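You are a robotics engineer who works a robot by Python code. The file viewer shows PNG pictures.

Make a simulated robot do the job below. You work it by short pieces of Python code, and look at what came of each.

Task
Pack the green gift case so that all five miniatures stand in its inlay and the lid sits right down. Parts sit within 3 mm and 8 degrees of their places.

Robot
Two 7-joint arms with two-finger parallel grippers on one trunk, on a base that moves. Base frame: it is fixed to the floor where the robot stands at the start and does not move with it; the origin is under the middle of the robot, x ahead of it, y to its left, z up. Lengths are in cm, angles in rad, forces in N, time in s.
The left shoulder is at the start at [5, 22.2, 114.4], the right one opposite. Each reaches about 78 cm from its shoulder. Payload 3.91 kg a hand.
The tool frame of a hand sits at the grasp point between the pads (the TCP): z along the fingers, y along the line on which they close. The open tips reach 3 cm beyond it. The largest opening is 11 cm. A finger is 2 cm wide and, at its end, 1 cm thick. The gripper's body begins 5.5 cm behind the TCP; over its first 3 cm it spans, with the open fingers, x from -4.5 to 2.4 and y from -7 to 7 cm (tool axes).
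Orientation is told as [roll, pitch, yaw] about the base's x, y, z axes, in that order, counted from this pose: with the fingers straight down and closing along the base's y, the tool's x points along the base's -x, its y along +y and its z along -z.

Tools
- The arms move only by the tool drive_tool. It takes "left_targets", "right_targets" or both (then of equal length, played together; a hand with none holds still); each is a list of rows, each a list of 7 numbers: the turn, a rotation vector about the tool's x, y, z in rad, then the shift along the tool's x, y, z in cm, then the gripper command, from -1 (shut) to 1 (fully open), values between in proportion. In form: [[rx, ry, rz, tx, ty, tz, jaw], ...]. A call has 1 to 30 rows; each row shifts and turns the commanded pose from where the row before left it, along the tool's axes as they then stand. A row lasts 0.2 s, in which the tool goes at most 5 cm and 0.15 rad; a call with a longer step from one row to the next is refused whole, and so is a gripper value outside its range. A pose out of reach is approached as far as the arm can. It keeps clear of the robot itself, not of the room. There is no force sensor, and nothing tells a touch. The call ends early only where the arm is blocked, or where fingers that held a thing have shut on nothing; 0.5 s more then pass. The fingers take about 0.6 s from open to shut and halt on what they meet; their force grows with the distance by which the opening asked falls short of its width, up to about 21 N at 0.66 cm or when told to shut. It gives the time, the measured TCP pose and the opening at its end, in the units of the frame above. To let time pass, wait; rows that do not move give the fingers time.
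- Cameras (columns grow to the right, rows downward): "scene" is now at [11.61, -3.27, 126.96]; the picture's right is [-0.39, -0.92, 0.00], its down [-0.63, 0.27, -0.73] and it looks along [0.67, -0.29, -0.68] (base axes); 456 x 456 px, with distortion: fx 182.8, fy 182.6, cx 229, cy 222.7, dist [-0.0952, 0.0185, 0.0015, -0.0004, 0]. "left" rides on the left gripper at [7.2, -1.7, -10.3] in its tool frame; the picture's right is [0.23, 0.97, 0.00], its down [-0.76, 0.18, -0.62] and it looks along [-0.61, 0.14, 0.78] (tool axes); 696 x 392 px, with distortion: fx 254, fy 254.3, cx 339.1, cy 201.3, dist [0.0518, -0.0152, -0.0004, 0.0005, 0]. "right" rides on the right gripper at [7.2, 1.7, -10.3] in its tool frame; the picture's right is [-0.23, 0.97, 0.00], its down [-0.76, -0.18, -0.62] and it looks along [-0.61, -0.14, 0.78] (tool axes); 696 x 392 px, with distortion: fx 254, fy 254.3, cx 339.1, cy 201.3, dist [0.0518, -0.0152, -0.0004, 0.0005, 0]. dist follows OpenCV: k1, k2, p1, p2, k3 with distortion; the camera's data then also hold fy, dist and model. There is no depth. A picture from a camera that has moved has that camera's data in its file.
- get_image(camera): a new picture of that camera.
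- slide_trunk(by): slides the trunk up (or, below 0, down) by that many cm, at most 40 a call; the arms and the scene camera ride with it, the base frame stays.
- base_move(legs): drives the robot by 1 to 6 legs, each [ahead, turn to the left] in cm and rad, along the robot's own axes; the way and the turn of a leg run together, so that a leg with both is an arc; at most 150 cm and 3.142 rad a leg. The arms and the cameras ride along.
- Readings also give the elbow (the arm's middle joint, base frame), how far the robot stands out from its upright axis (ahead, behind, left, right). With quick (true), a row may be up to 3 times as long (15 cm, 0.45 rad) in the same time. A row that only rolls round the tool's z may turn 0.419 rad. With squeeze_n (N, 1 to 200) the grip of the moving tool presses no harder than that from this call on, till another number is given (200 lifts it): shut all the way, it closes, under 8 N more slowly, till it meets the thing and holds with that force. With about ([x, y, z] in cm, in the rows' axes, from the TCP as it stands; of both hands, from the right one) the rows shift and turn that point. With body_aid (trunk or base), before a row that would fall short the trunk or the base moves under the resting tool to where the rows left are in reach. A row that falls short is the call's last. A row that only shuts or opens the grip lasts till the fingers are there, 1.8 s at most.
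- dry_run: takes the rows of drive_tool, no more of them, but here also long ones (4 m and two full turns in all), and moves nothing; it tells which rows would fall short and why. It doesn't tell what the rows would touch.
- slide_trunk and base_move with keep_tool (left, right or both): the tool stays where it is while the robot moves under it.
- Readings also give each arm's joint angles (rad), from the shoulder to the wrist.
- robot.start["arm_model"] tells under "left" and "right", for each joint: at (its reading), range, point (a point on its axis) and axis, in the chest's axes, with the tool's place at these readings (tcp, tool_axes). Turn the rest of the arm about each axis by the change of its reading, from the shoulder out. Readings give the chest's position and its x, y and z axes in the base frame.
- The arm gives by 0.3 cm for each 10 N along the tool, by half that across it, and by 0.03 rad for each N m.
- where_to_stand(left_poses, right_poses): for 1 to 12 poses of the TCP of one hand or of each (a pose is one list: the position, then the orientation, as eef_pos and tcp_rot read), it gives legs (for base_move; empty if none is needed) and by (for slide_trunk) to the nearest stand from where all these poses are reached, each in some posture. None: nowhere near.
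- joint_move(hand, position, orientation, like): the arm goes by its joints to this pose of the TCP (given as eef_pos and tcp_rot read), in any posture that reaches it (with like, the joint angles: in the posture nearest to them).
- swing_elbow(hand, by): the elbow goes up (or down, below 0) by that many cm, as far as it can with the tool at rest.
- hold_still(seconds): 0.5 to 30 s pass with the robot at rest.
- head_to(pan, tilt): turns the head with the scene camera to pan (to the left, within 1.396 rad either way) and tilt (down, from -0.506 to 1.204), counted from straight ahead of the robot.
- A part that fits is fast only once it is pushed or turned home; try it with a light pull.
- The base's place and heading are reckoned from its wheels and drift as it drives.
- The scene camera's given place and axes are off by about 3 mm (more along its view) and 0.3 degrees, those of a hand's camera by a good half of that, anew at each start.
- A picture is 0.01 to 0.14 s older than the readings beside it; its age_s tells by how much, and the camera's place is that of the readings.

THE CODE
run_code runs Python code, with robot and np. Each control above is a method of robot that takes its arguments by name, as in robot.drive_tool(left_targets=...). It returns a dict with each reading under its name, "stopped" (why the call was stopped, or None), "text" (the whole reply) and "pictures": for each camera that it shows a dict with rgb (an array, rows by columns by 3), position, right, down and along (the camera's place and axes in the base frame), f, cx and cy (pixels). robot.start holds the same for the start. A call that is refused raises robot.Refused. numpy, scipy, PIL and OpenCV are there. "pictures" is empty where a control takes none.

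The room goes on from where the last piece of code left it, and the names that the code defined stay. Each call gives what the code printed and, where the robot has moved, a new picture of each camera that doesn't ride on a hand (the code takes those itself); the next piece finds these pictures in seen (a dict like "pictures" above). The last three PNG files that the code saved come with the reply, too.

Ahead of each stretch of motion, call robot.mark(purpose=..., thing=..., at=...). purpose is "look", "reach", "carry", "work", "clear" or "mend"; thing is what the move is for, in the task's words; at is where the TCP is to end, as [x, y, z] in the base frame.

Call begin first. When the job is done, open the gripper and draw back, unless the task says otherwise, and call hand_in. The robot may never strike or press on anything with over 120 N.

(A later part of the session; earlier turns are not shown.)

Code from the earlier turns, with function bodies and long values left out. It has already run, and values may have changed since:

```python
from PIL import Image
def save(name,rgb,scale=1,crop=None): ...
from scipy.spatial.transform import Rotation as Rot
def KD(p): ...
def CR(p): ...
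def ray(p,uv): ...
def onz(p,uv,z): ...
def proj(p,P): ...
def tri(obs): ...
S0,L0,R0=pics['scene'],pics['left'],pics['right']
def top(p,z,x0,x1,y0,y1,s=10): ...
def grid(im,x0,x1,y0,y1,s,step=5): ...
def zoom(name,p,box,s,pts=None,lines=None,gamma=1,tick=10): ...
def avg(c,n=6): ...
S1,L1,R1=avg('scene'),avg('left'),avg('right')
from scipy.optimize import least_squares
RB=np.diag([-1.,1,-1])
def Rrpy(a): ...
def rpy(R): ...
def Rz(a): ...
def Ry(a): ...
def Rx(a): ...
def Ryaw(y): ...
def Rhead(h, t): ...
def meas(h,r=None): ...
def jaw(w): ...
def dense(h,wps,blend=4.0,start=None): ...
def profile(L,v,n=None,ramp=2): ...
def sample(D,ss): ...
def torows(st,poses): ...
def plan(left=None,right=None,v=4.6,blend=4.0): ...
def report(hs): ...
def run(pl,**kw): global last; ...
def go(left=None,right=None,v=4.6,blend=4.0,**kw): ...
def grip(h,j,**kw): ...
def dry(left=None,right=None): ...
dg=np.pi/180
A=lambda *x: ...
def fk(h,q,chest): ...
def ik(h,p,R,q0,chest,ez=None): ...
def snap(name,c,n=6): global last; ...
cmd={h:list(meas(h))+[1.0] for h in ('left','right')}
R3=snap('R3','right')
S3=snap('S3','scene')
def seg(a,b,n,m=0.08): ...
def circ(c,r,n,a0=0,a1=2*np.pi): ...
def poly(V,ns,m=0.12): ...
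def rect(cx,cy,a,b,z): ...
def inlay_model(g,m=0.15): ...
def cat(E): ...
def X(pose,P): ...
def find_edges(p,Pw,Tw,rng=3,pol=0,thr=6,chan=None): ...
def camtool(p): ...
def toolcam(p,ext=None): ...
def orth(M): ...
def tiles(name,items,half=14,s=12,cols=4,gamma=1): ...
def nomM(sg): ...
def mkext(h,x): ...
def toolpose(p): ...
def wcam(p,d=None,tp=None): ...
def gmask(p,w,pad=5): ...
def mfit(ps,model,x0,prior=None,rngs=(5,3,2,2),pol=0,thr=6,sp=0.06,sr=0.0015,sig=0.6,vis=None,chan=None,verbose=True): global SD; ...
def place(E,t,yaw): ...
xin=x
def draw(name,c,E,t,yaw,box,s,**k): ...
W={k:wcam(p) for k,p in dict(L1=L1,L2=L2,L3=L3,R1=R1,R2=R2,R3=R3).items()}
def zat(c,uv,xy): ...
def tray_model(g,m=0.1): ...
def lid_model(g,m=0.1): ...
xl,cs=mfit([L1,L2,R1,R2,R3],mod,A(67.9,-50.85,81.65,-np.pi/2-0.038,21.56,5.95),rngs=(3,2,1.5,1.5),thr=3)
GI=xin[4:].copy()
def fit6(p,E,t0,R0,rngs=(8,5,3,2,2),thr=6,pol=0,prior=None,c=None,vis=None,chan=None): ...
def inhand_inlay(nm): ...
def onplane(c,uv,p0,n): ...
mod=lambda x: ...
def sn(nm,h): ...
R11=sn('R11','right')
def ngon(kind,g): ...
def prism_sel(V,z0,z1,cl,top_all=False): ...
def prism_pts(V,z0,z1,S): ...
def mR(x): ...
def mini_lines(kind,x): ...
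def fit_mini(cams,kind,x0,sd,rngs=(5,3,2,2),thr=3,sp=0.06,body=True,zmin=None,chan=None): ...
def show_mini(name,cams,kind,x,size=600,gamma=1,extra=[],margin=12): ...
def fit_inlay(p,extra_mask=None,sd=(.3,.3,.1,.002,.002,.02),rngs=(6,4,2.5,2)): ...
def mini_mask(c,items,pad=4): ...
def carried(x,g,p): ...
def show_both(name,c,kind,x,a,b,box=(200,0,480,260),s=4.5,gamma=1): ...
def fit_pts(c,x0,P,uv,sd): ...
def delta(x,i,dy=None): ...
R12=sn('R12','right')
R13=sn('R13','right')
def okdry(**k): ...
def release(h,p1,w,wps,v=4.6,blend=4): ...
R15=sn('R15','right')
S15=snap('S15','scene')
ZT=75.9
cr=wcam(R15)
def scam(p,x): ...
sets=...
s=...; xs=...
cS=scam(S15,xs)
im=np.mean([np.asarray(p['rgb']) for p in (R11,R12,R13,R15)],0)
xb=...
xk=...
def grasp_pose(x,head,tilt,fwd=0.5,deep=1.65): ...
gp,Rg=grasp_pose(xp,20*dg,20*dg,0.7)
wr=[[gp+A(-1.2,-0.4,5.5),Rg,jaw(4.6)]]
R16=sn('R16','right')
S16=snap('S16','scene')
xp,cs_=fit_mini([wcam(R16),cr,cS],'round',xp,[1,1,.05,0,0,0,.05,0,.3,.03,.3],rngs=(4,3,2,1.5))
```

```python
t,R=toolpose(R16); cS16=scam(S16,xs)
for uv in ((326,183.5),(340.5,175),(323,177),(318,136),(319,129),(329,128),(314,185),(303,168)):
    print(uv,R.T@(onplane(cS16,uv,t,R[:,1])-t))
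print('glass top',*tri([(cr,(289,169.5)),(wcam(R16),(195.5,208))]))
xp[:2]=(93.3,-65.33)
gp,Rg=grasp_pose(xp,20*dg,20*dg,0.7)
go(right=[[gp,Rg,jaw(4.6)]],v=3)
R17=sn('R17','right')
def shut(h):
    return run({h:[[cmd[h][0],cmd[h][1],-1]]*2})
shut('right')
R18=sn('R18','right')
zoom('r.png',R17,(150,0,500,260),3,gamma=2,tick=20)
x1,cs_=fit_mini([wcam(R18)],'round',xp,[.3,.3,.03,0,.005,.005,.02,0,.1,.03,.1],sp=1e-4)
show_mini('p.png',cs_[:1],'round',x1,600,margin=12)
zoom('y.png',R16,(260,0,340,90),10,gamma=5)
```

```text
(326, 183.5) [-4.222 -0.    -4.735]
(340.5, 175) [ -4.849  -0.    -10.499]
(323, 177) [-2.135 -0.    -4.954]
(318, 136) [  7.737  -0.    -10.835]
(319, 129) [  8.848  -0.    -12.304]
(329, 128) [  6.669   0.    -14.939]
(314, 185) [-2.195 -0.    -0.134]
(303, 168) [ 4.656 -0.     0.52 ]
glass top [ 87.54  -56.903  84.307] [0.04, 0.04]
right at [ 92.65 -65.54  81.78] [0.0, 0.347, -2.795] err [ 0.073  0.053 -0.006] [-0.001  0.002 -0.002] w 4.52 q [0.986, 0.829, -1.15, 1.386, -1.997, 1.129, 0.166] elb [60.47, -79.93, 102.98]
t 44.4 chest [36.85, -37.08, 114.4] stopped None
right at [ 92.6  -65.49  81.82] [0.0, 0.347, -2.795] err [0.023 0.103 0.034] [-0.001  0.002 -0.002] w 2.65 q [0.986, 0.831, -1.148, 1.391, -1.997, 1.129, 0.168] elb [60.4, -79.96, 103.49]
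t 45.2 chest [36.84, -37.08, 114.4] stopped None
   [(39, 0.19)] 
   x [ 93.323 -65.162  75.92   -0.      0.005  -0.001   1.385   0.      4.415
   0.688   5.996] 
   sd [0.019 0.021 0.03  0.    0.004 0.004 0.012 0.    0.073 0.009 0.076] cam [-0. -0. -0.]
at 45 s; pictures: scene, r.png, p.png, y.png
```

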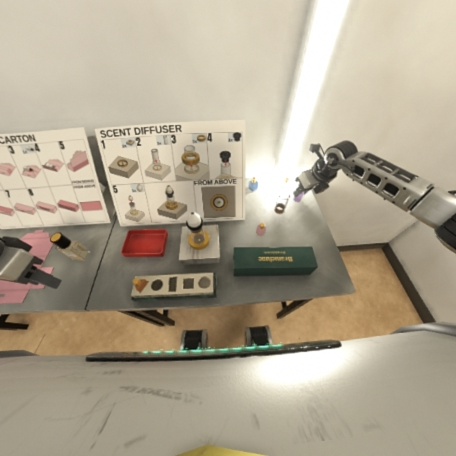

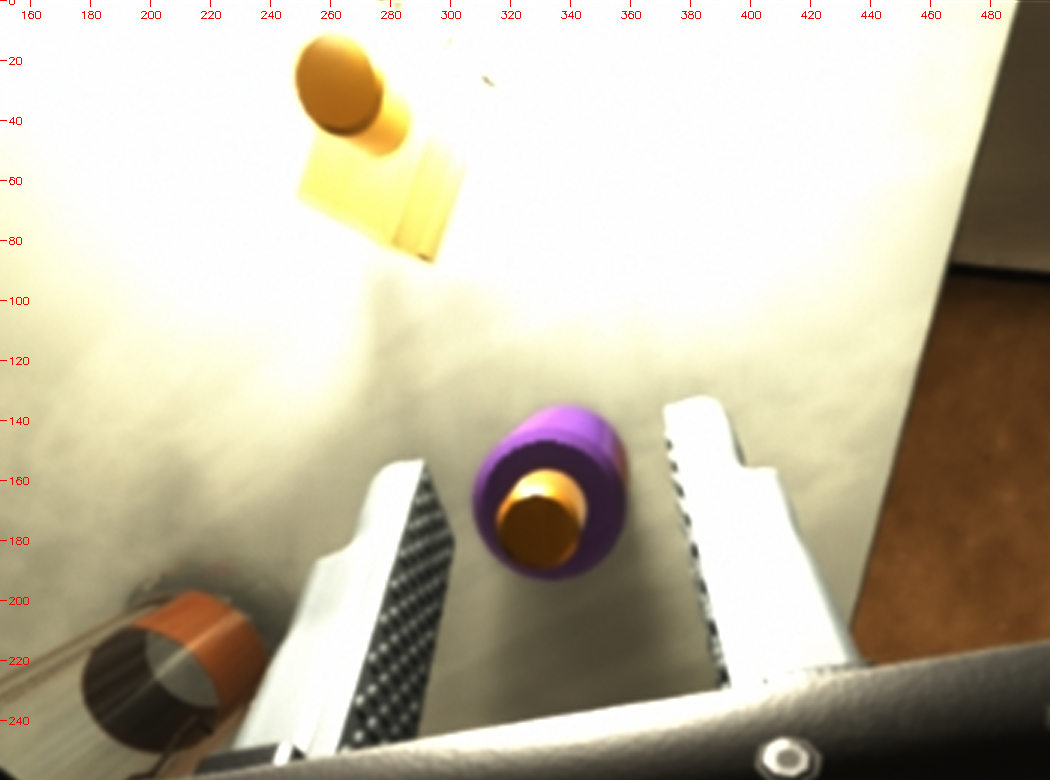

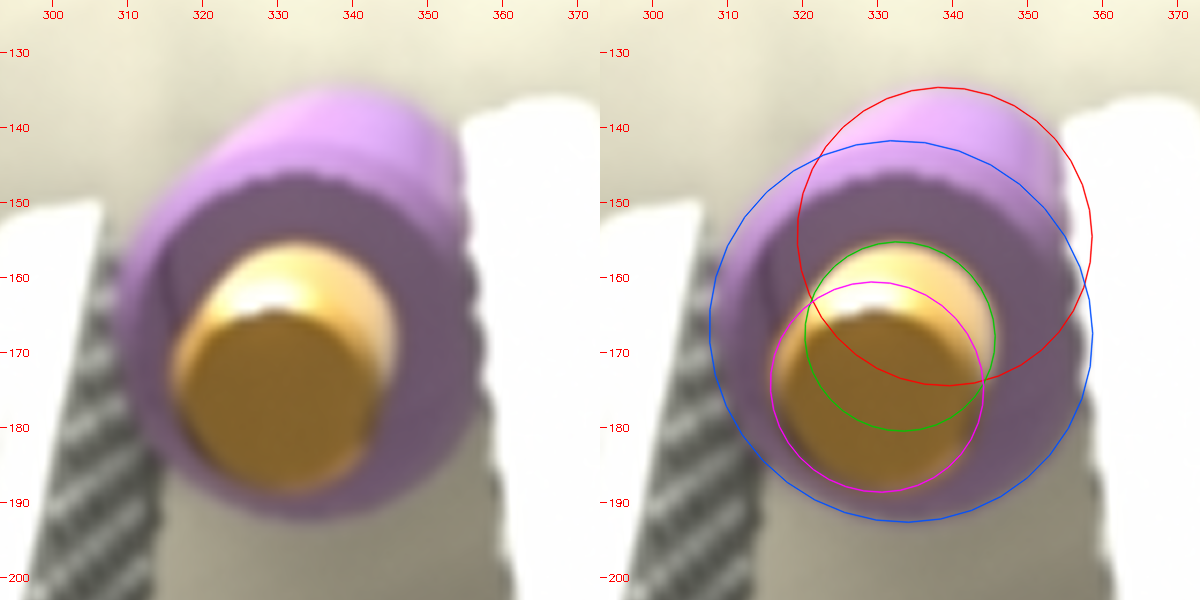

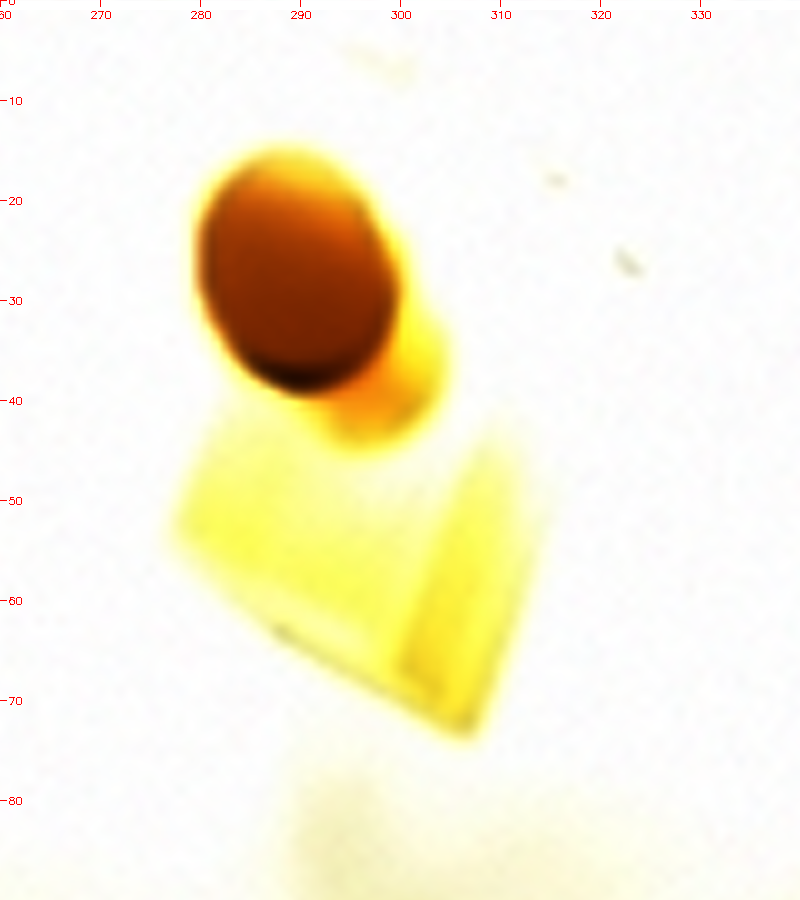

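```python
INL=[A(62.63,-24.3,79.63),-1.553]
def over(x,g,i,dyaw,h):
    pk=INL[0]+Rz(INL[1])@A(i*GI[2],0,h); D=Rz(dyaw)
    return pk+D@(g[0]-x[:3]),D@cmd['right'][1]
G=toolpose(R18); xh=x1.copy()
tp_,Rt=over(xh,G,-1,71*dg,0.8); print(tp_)
robot.mark(purpose="carry",thing="the purple miniature",at=list(tp_-A(0,0,3.25)))
wr=[[gp+A(-0.5,0,10),Rg,-1],[A(70,-56,91.5),Rhead(75*dg,20*dg),-1],[A(62.8,-38,90),Rt,-1],[tp_+A(0,0,2.5),Rt,-1],[tp_,Rt,-1]]
assert okdry(right=wr)
go(right=wr,blend=6)
R19=sn('R19','right'); L19=sn('L19','left')
placed=[('tri',np.r_[62.48,-16.34,78.17,181*dg,0,0,1.8,0,3.4,.67,5.0])]
xc=carried(xh,G,R19); print(xc)
x1,cs_=fit_mini([wcam(R19)],'round',xc,[.2,.2,.15,0,.02,.02,0,0,0,0,0],sp=1e-4,rngs=(2,1.5,1.2),chan=[1,-2,1],thr=1.5)
a,b,c=fit_inlay(R19,mini_mask(cs_[0],[('round',x1)]+placed))
delta(xc,-1); delta(x1,-1)
def show_both(name,c,kind,x,a,b,box=(220,0,460,260),s=3,gamma=1):
    E=[e[0]@b.T+a for e in inlay_model(GI,0)]
    E=[e[((e-c['position'])@c['along'])>0.6*np.linalg.norm(e-c['position'],axis=1)] for e in E]
    ims=[]
    for ll in (None,[proj(c,l) for l in mini_lines(kind,x)]+[proj(c,e) for e in E if len(e)>1]):
        zoom('/tmp/z.bmp',c,box,s,gamma=gamma,lines=ll,tick=20); ims.append(np.array(Image.open('/tmp/z.bmp')))
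    save(name,np.hstack(ims))
show_both('r.png',c,'round',xc,a,b)
def leftview(p,kind,x,name='l.png',box=(0,50,140,170),s=5):
    cl=wcam(p); a2,b2,cl=fit_inlay(p,mini_mask(cl,[(kind,x)]+placed),sd=(.3,.3,.1,.002,.002,.004),rngs=(4,2.5,2)); cl['position']=cl['position']-(a2-a)
    show_both(name,cl,kind,x,a,b2,box=box,s=s); return cl
cl=leftview(L19,'round',xc)
```

```text
[ 62.627 -21.105  86.347]
every row is in reach
right at [ 62.7  -21.01  86.14] [0.0, 0.35, -1.552] err [ 0.073  0.095 -0.207] [0.001 0.    0.001] w 2.65 q [1.019, -0.052, -1.501, 1.81, -2.161, 1.436, 0.201] elb [67.67, -55.47, 99.17]
t 49.8 chest [36.84, -37.08, 114.45] stopped None
[ 62.578 -20.177  80.302   1.242   0.006   0.004   1.385   0.      4.415
   0.688   5.996]
   [(38, 0.16)] 
   x [ 62.617 -20.201  80.174   1.242   0.008  -0.006   1.385   0.      4.415
   0.688   5.996] 
   sd [0.048 0.017 0.081 0.    0.005 0.009 0.    0.    0.    0.    0.   ] cam [-0.  0.  0.]
  n 51 mad 0.12 dx [ 0.071  0.012 -0.02   0.     0.    -0.002] sd [0.018 0.009 0.031 0.002 0.002 0.002]
pocket [ 62.639 -20.309  79.611] mini [ 62.578 -20.177  80.302   1.242   0.006   0.004] delta [ 0.061 -0.132 -0.691] dyaw None
pocket [ 62.639 -20.309  79.611] mini [ 62.617 -20.201  80.174   1.242   0.008  -0.006] delta [ 0.022 -0.108 -0.563] dyaw None
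  n 39 mad 0.17 dx [ 0.038 -0.113 -0.063  0.    -0.    -0.   ] sd [0.026 0.059 0.059 0.002 0.002 0.003]
at 50 s; pictures: scene, r.png, l.png
```

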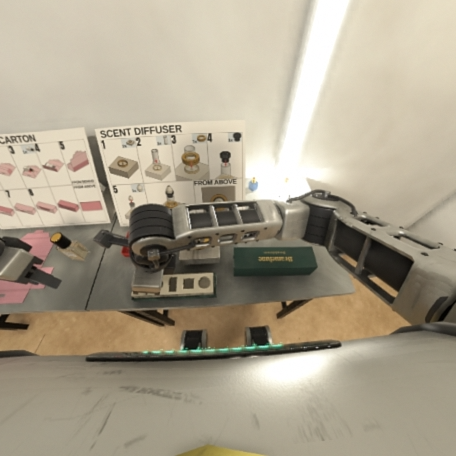

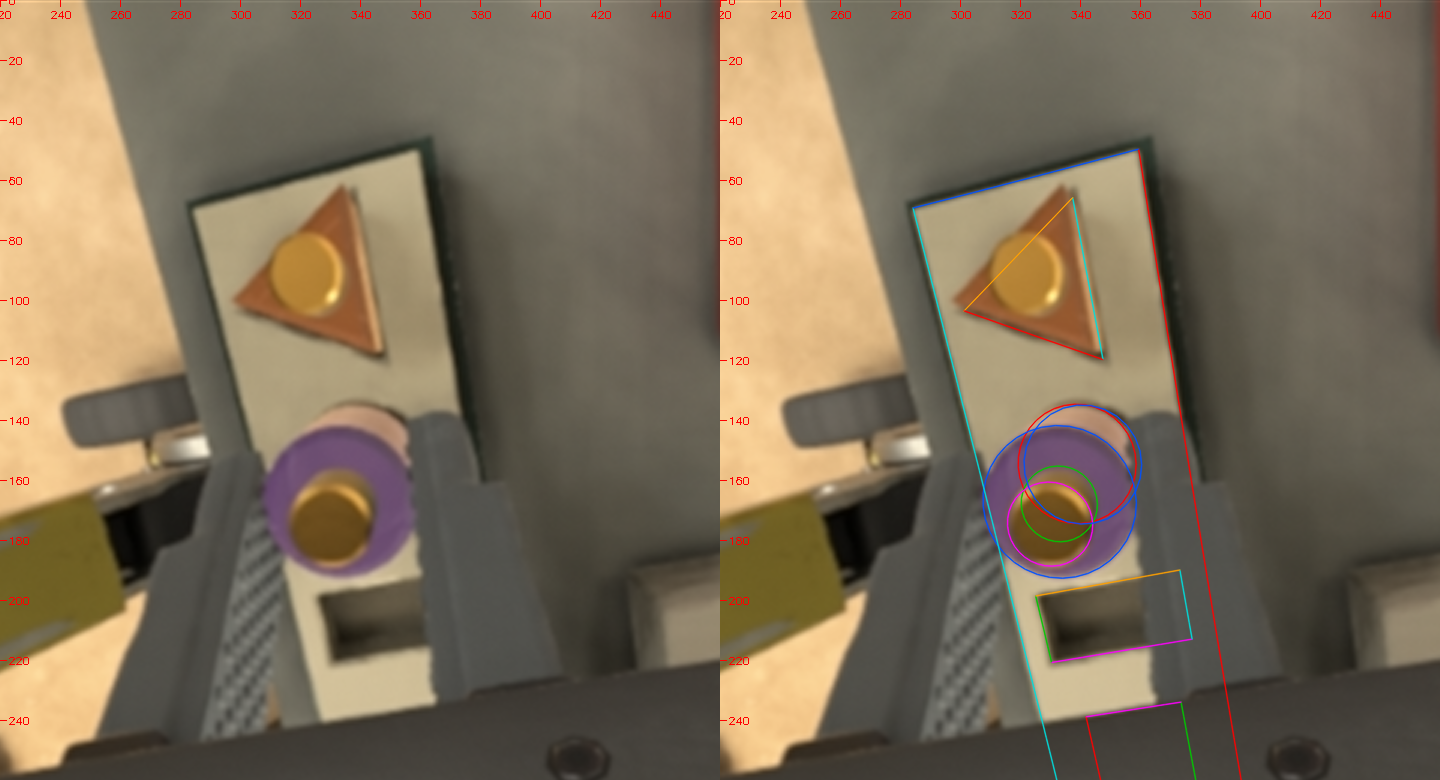

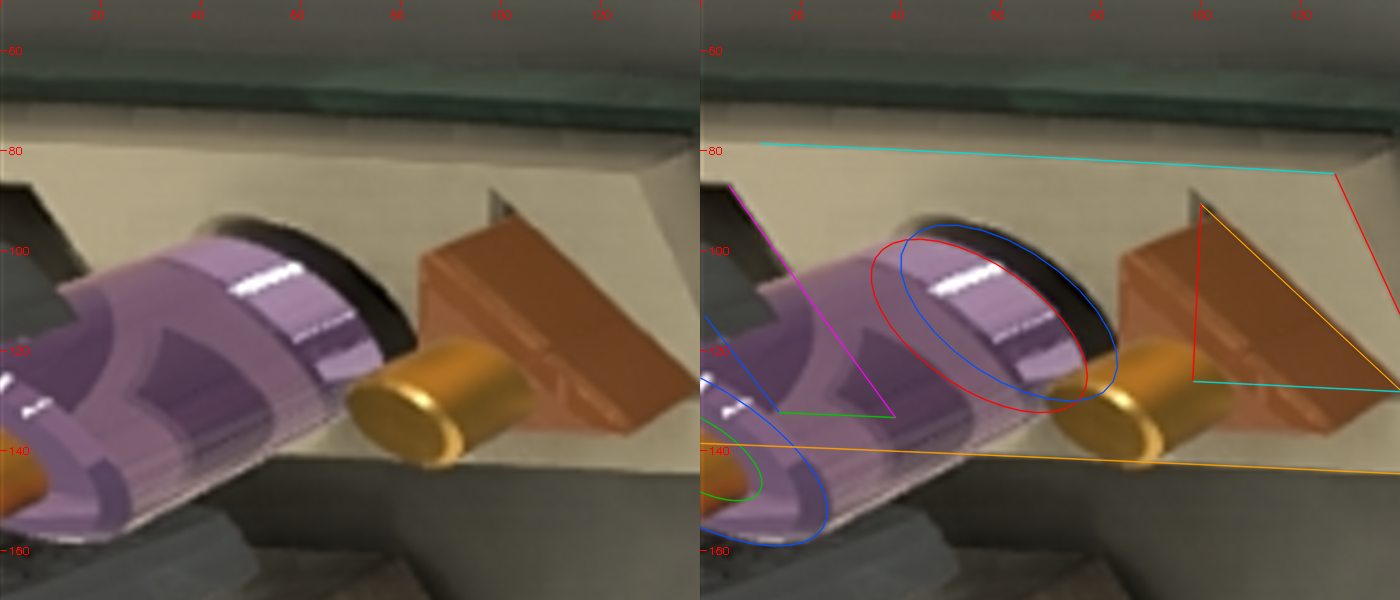

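```python
def insert(d,depth,dyaw=0,press=0.25,h='right',x=None):
    p0,Rc,_=cmd[h]; z0=meas(h)[0][2]; Rn=Rz(dyaw)@Rc
    dd=A(d[0],d[1],0)
    if x is not None: v_=meas(h)[0]-x[:3]; dd+=Rz(dyaw)@v_-v_
    go(**{h:[[p0+dd+A(0,0,d[2]*0.45),Rn,-1],[p0+dd+A(0,0,d[2]-0.55),Rn,-1]]},v=0.6,blend=0)
    e=meas(h)[0][2]-cmd[h][0][2]
    if e>0.25: print('held up',e); return False
    go(**{h:[[p0+dd+A(0,0,d[2]-depth-press),Rn,-1]]},v=0.9); return True
print(insert(A(0.05,-0.12,-0.69),2.45))
R20=sn('R20','right'); L20=sn('L20','left')
xc=carried(xh,G,R20)
a,b,c=fit_inlay(R20,mini_mask(wcam(R20),[('round',xc)]+placed)); delta(xc,-1)
show_both('r.png',c,'round',xc,a,b); cl=leftview(L20,'round',xc)
```

```text
right at [ 62.63 -21.27  84.95] [-0.001, 0.349, -1.552] err [-0.047 -0.045 -0.157] [-0.     0.001  0.002] w 2.65 q [1.004, -0.038, -1.52, 1.801, -2.178, 1.412, 0.19] elb [67.07, -55.72, 98.85]
t 51.2 chest [36.84, -37.08, 114.45] stopped None
right at [ 62.75 -21.16  83.09] [-0.002, 0.351, -1.552] err [0.073 0.065 0.133] [0.002 0.002 0.002] w 2.65 q [0.976, -0.033, -1.552, 1.77, -2.21, 1.37, 0.173] elb [66.38, -56.21, 98.0]
t 52.4 chest [36.97, -37.2, 114.49] stopped None
True
  n 41 mad 0.10 dx [ 0.064 -0.039 -0.031  0.     0.     0.006] sd [0.02  0.009 0.028 0.002 0.002 0.003]
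pocket [ 62.601 -20.361  79.6  ] mini [ 62.635 -20.341  77.202   1.243   0.006   0.005] delta [-0.034 -0.02   2.397] dyaw None
  n 34 mad 0.18 dx [ 0.073 -0.243 -0.063  0.     0.     0.001] sd [0.03  0.061 0.062 0.002 0.002 0.003]
at 52 s; pictures: scene, r.png, l.png
```

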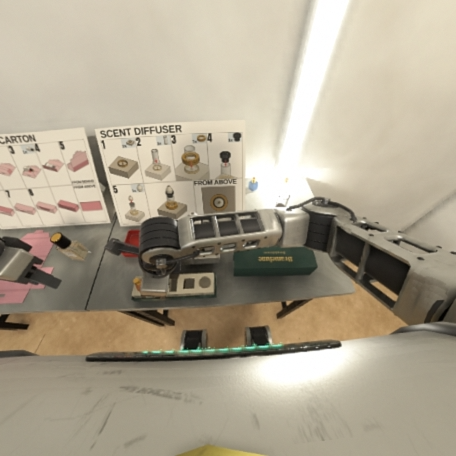

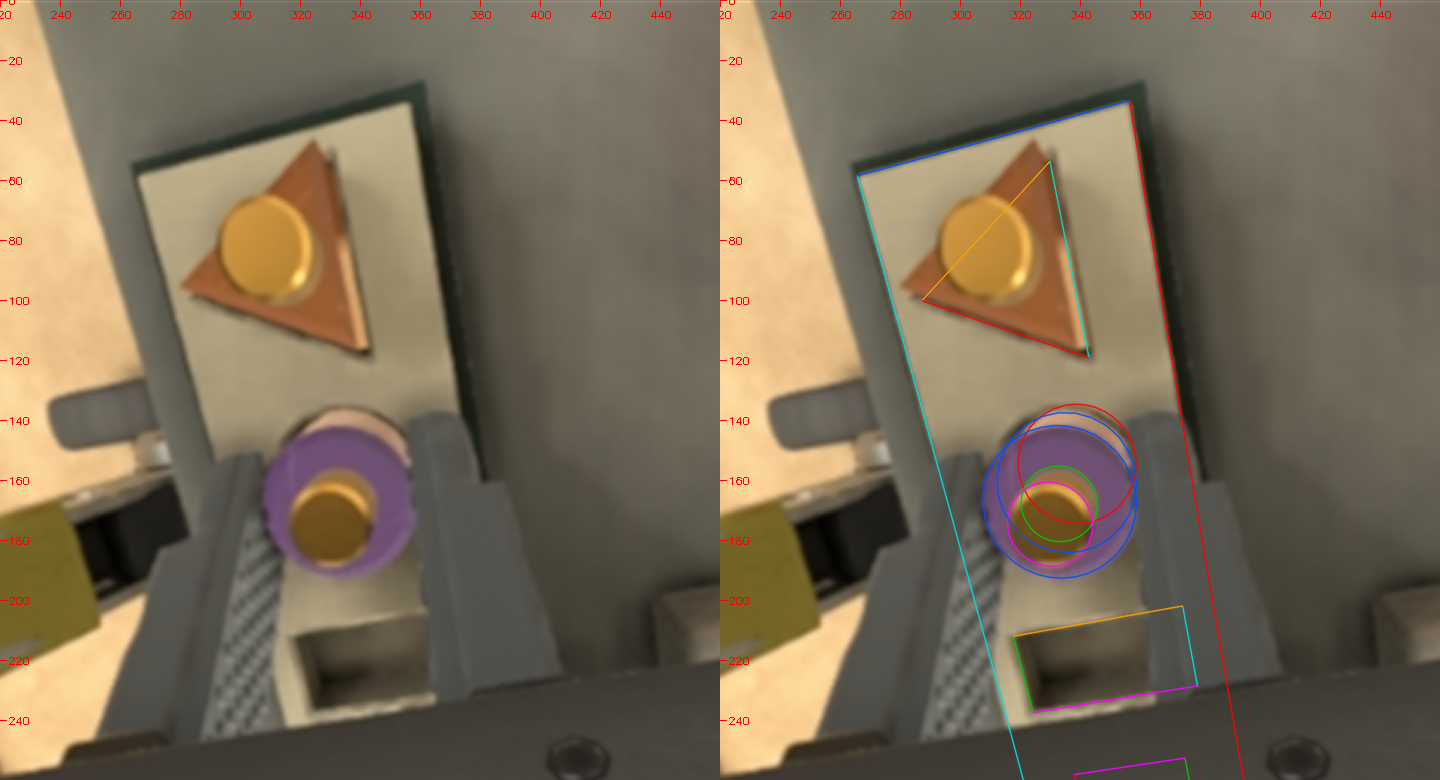

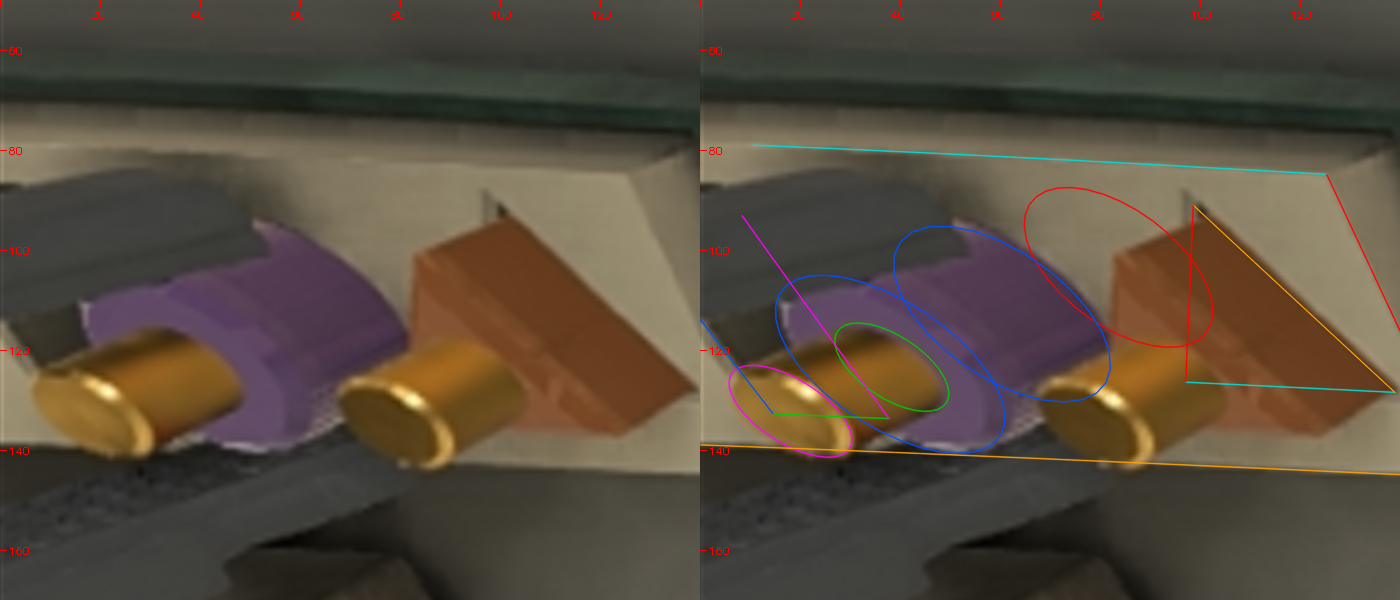

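```python
placed.append(('round',xc.copy())); INL=[a.copy(),-1.552]; placed[0][1][1]-=0.05
c16,c17=wcam(R16),wcam(R17)
print('cap',*tri([(cr,(340,56.8)),(c16,(289.5,26.8)),(c17,(262.7,28)),(cS,(286.6,178.4))]))
for nm,c_,uv,z in (('top nl',c17,(248.5,65),79.3),('top nr',c17,(280.5,82),79.3),('bot nr',c17,(294.5,88),75.9),('bot r',c17,(304.5,57),75.9),('bot fr',c17,(315,28.5),75.9),('16 top nl',c16,(276.5,54),79.3),('16 bot nr',c16,(307,74.5),75.9),('16 bot fr',c16,(324.3,27.5),75.9)):
    print(nm,onz(c_,uv,z))
# lamp: bearings from three stands
def bearing(c,uv):
    o,d=ray(c,uv); return o[:2],d[:2]/np.linalg.norm(d[:2])
def bar(c,v,u0,u1):
    r=np.asarray(c['rgb'],float)[v-2:v+3,u0:u1].mean(0).min(1); k=np.where(r>246)[0]; return (u0+k.min(),v),(u0+k.max(),v)
for c_,v,u0,u1 in ((scam(S0,xs),60,240,300),(scam(S1,xs),60,280,340),(cS,80,280,340)):
    e=bar(c_,v,u0,u1); print(e,[[ (xx,round(float(o[1]+d[1]/d[0]*(xx-o[0])),1)) for xx in (100,103,106)] for o,d in (bearing(c_,u) for u in e)])
def Runder(yaw,t): return Rz(yaw)@Ry(-t)@RB
for tl in (15,10):
    dry(right=[[A(62.7,-24,89),cmd['right'][1],0],[A(66,-48,93),Runder(-70*dg,0),0],[A(95,-61,92),Runder(-9*dg,tl*dg),0],[A(98.7,-61.5,80.7),Runder(-9*dg,tl*dg),0],[A(97,-61,91),Runder(-9*dg,tl*dg),0],[A(67,-52,91),Runder(0,tl*dg),0],[A(62.2,-24.3,89),Runder(1*dg,tl*dg),0],[A(62.2,-24.3,83),Runder(1*dg,tl*dg),0]])
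```

```text
cap [ 99.08  -61.53   80.968] [0.08, 0.03, 0.04, 0.1]
top nl [ 97.747 -60.171  79.3  ]
top nr [ 97.192 -61.868  79.3  ]
bot nr [ 97.176 -61.784  75.9  ]
bot r [ 98.995 -62.288  75.9  ]
bot fr [100.542 -62.796  75.9  ]
16 top nl [ 97.783 -60.23   79.3  ]
16 bot nr [ 97.146 -61.777  75.9  ]
16 bot fr [100.55  -62.841  75.9  ]
((np.int64(260), 60), (np.int64(271), 60)) [[(100, -56.8), (103, -58.6), (106, -60.4)], [(100, -62.5), (103, -64.5), (106, -66.5)]]
((np.int64(296), 60), (np.int64(317), 60)) [[(100, -57.7), (103, -58.8), (106, -59.8)], [(100, -63.2), (103, -64.6), (106, -65.9)]]
((np.int64(300), 80), (np.int64(321), 80)) [[(100, -57.8), (103, -58.9), (106, -60.1)], [(100, -63.1), (103, -64.6), (106, -66.0)]]
every row is in reach
every row is in reach
at 52 s; pictures: scene
```

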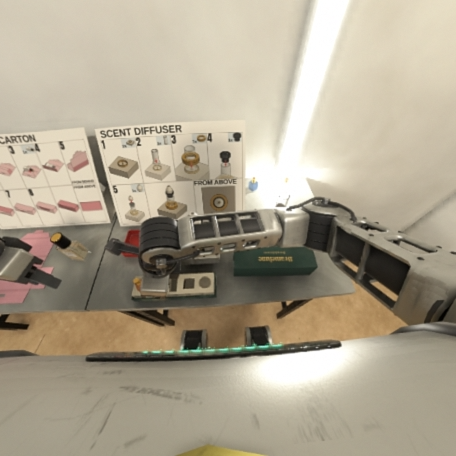

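```python
for u1,u2 in (((249,92.5),(218,106)),((227,70.5),(200,76))):
    p1,p2=onz(cr,u1,ZT),onz(cr,u2,ZT); d=p1-p2; print(p1,p2,'x at y=-62.5:',p1[0]+d[0]/d[1]*(-62.5-p1[1]))
p1,p2=onz(c16,(153,42),ZT),onz(c16,(105,56),ZT); d=p1-p2; print(p1,p2,p1[0]+d[0]/d[1]*(-62.5-p1[1]))
zoom('s0.png',S0,(230,90,300,185),10,gamma=6)
zoom('s.png',S3,(245,90,335,200),9,gamma=6)
zoom('r.png',R15,(60,0,480,130),3,gamma=5,tick=20)
```

```text
[ 97.905 -49.036  75.9  ] [ 96.365 -44.701  75.9  ] x at y=-62.5: 102.68613144056944
[100.727 -46.205  75.9  ] [100.211 -42.455  75.9  ] x at y=-62.5: 102.97061435583569
[ 97.727 -48.934  75.9  ] [ 96.118 -44.671  75.9  ] 102.84892276567935
at 52 s; pictures: s0.png, s.png, r.png
```

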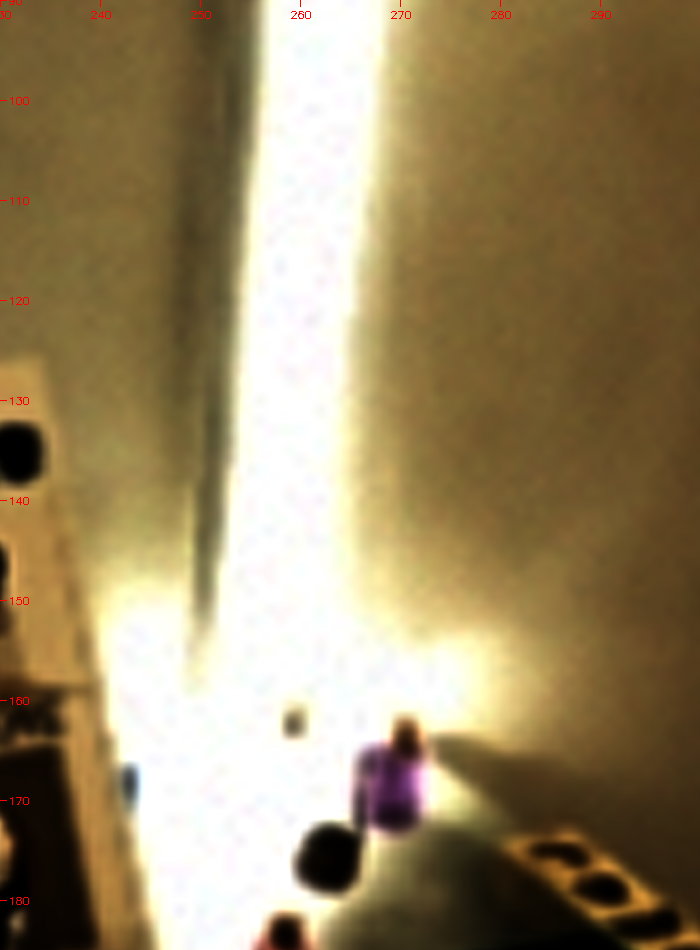

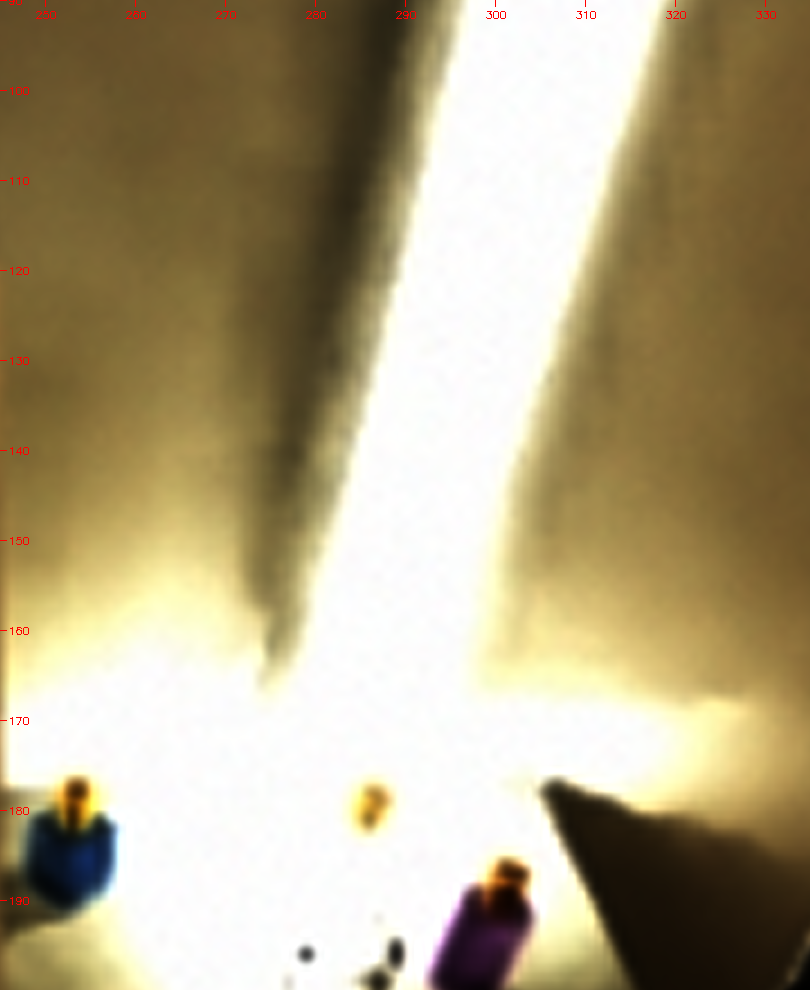

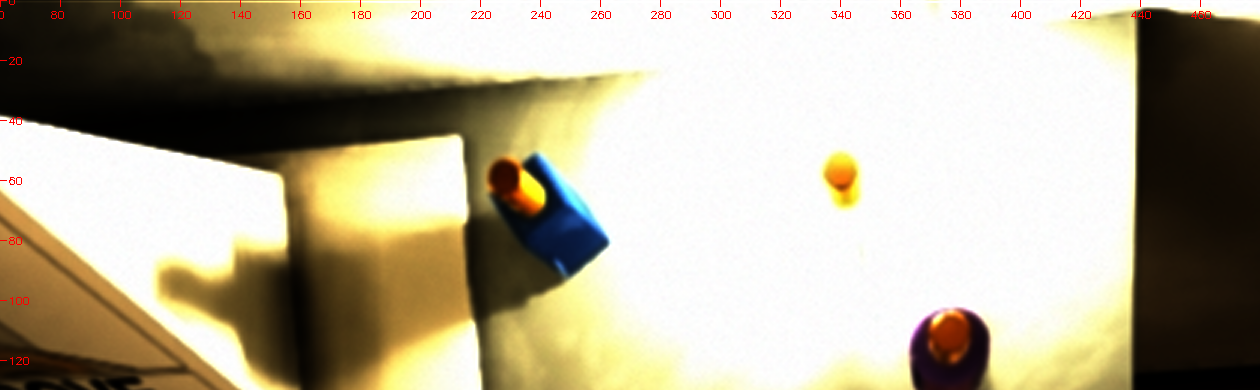

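```python
xy_=np.r_[99.12,-61.5,ZT,-17.3*dg,0,0,3.56,1.72,3.4,.68,5.0]
gp,_=grasp_pose(xy_,-17.3*dg,20*dg,1.2); Rg=Runder(-17.3*dg,20*dg); print(gp)
p0,Rc,_=cmd['right']
wr=[[p0+A(0,-2.5,6),Rc,jaw(4)],[A(66,-48,93),Runder(-70*dg,0),jaw(4)],[A(95,-61,92),Rg,jaw(4)],[gp+A(-0.7,0.2,5.3),Rg,jaw(4)]]
assert okdry(right=wr+[[gp,Rg,0],[A(97,-61,91),Rg,0],[A(67,-52,91),Runder(0,20*dg),0],[A(61.4,-24.3,89),Runder(1*dg,20*dg),0],[A(61.4,-24.3,83),Runder(1*dg,20*dg),0]])
```

```text
[ 97.908 -61.123  80.764]
right hand would fall short: row 7 (row 7: joint 4 at its end (1 is at the shoulder); short by 1.7 cm and 0.017 rad; another posture of the arm reaches the last pose; with body_aid the robot looks for a place from which the rows are in reach)
Traceback (most recent call last):
  File "code51", line 6, in <module>
    assert okdry(right=wr+[[gp,Rg,0],[A(97,-61,91),Rg,0],[A(67,-52,91),Runder(0,20*dg),0],[A(61.4,-24.3,89),Runder(1*dg,20*dg),0],[A(61.4,-24.3,83),Runder(1*dg,20*dg),0]])
           ~~~~~^^^^^^^^^^^^^^^^^^^^^^^^^^^^^^^^^^^^^^^^^^^^^^^^^^^^^^^^^^^^^^^^^^^^^^^^^^^^^^^^^^^^^^^^^^^^^^^^^^^^^^^^^^^^^^^^^^^^^^^^^^^^^^^^^^^^^^^^^^^^^^^^^^^^^^^^^^^
AssertionError
at 52 s; pictures: scene
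```

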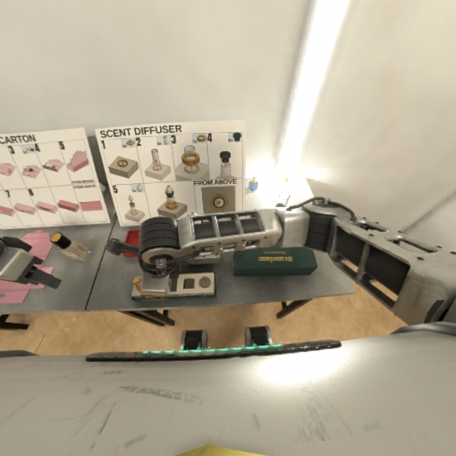

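```python
assert okdry(right=wr+[[gp,Rg,0],[A(97,-61,91),Rg,0],[A(71,-48,91),Runder(0,20*dg),0],[A(62.5,-36,90),Runder(0,20*dg),0],[A(61.4,-24.3,88),Runder(1*dg,20*dg),0],[A(61.4,-24.3,82.8),Runder(1*dg,20*dg),0],[A(60.4,-24.3,82.8),Runder(1*dg,20*dg),0]])
robot.mark(purpose="clear",thing="the purple miniature",at=list(wr[0][0]))
run({'right':[[p0+A(0,0,0.25),Rc,-1],[p0+A(0,0,0.25),Rc,jaw(4)]]})
robot.mark(purpose="reach",thing="the yellow miniature",at=list(gp))
go(right=wr,blend=6)
R21=sn('R21','right'); L21=sn('L21','left'); S21=snap('S21','scene')
c=wcam(R21)
zoom('r.png',c,(0,0,696,300),2,gamma=2,tick=20,lines=[proj(c,l) for l in mini_lines('box',xy_)])
show_mini('y.png',[c],'box',xy_,500,gamma=3)
zoom('s.png',S21,(220,80,380,240),6,gamma=1.5)
```

```text
every row is in reach
right at [ 62.59 -21.24  83.16] [0.0, 0.351, -1.552] err [-0.087 -0.015 -0.047] [0.002 0.    0.001] w 4.06 q [0.977, -0.033, -1.553, 1.775, -2.211, 1.372, 0.178] elb [66.56, -56.16, 97.89]
t 53.1 chest [36.97, -37.2, 114.48] stopped None
right at [ 97.08 -61.13  86.02] [-0.003, -0.349, -0.3] err [-0.128 -0.207 -0.044] [-0.003  0.001  0.001] w 4.06 q [1.306, 0.609, -1.48, 1.236, -2.051, 1.243, -2.138] elb [66.79, -74.74, 107.84]
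t 57.1 chest [36.98, -37.2, 114.48] stopped None
at 57 s; pictures: scene, r.png, y.png, s.png
```

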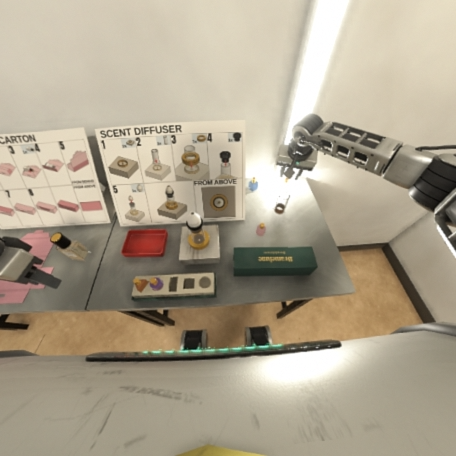

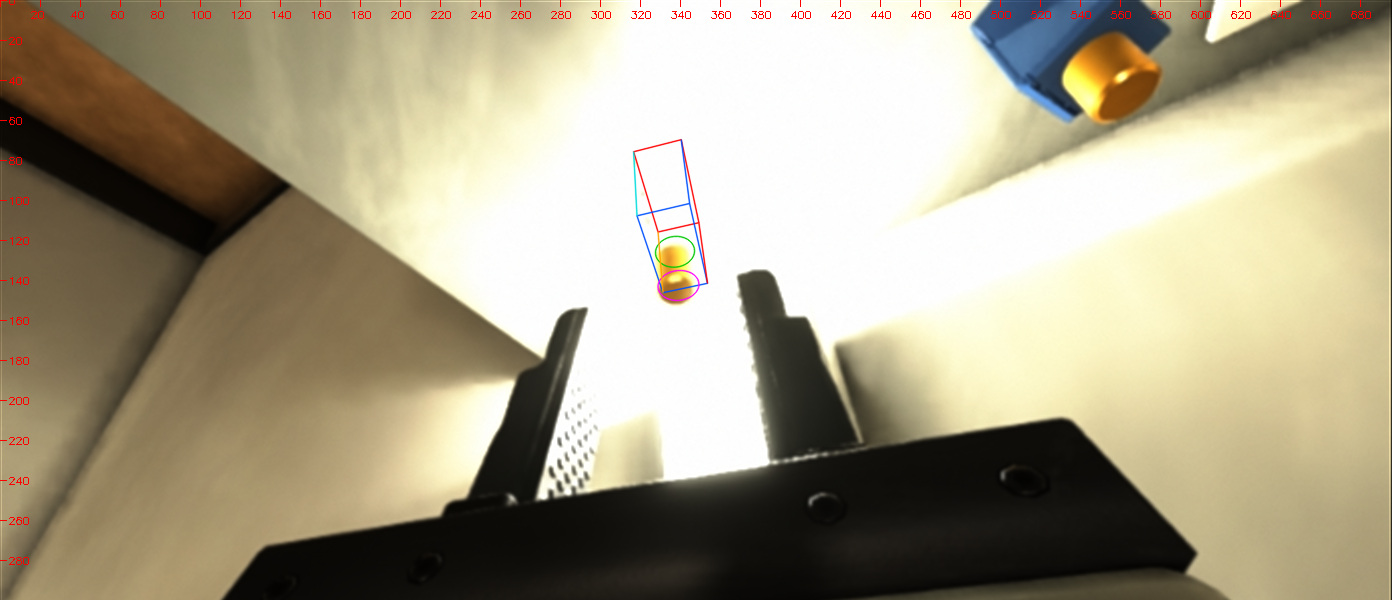

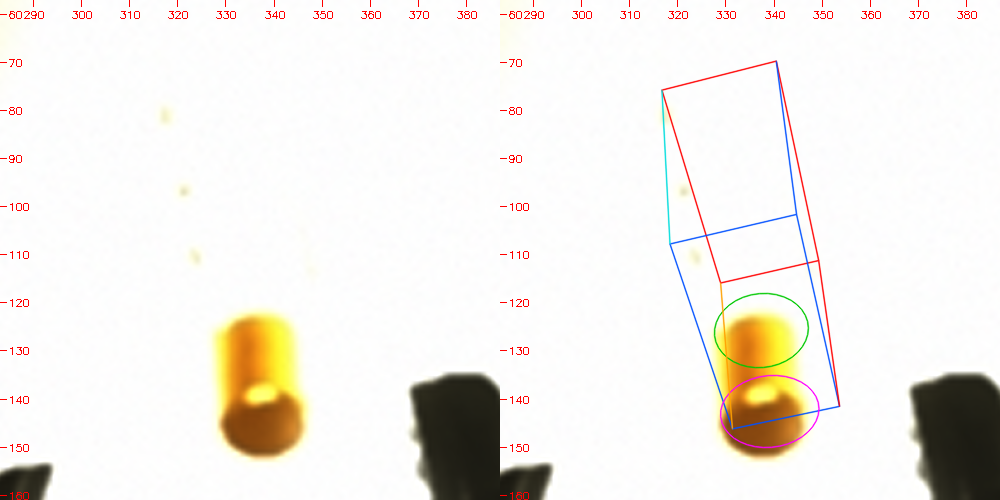

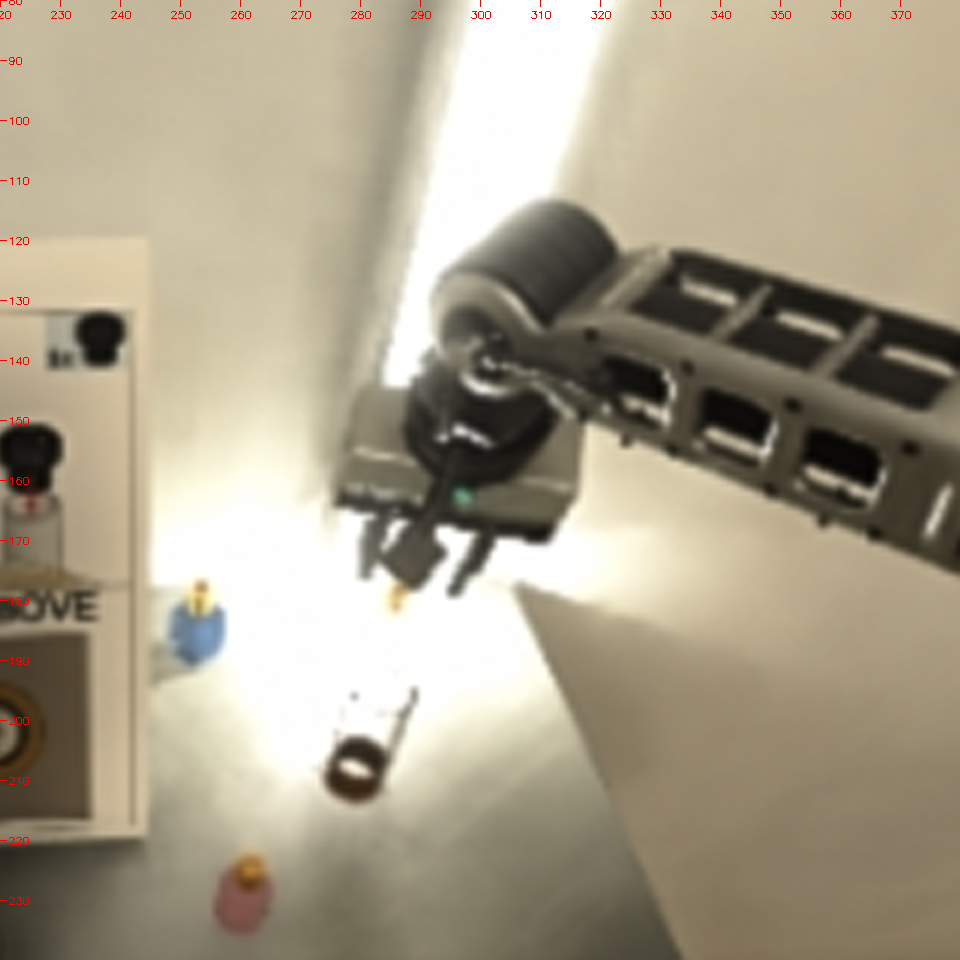

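```python
print(onz(c,(337.6,144.8),80.95))
gp2=gp+A(0.1,0.0,0.05)
go(right=[[gp2,Rg,jaw(3.6)]],v=2.5)
R22=sn('R22','right')
assert np.linalg.norm(meas('right')[0]-gp2)<0.4
shut('right')
R23=sn('R23','right'); S23=snap('S23','scene')
show_mini('y.png',[wcam(R22),wcam(R23)],'box',xy_,500,gamma=3)
zoom('s.png',S23,(220,80,380,240),6,gamma=1.5)
```

```text
[ 99.184 -61.65   80.95 ]
right at [ 98.   -61.22  80.77] [-0.001, -0.349, -0.299] err [-0.008 -0.097 -0.044] [-0.001  0.     0.003] w 3.77 q [1.229, 0.539, -1.504, 1.091, -2.077, 1.127, -2.169] elb [67.2, -72.65, 105.87]
t 58.5 chest [36.97, -37.2, 114.48] stopped None
right at [ 98.01 -61.2   80.75] [-0.001, -0.349, -0.298] err [ 0.002 -0.077 -0.064] [-0.001  0.     0.004] w 1.7 q [1.229, 0.539, -1.504, 1.091, -2.077, 1.127, -2.169] elb [67.35, -72.63, 105.64]
t 59.3 chest [36.97, -37.2, 114.48] stopped None
at 59 s; pictures: scene, y.png, s.png
```

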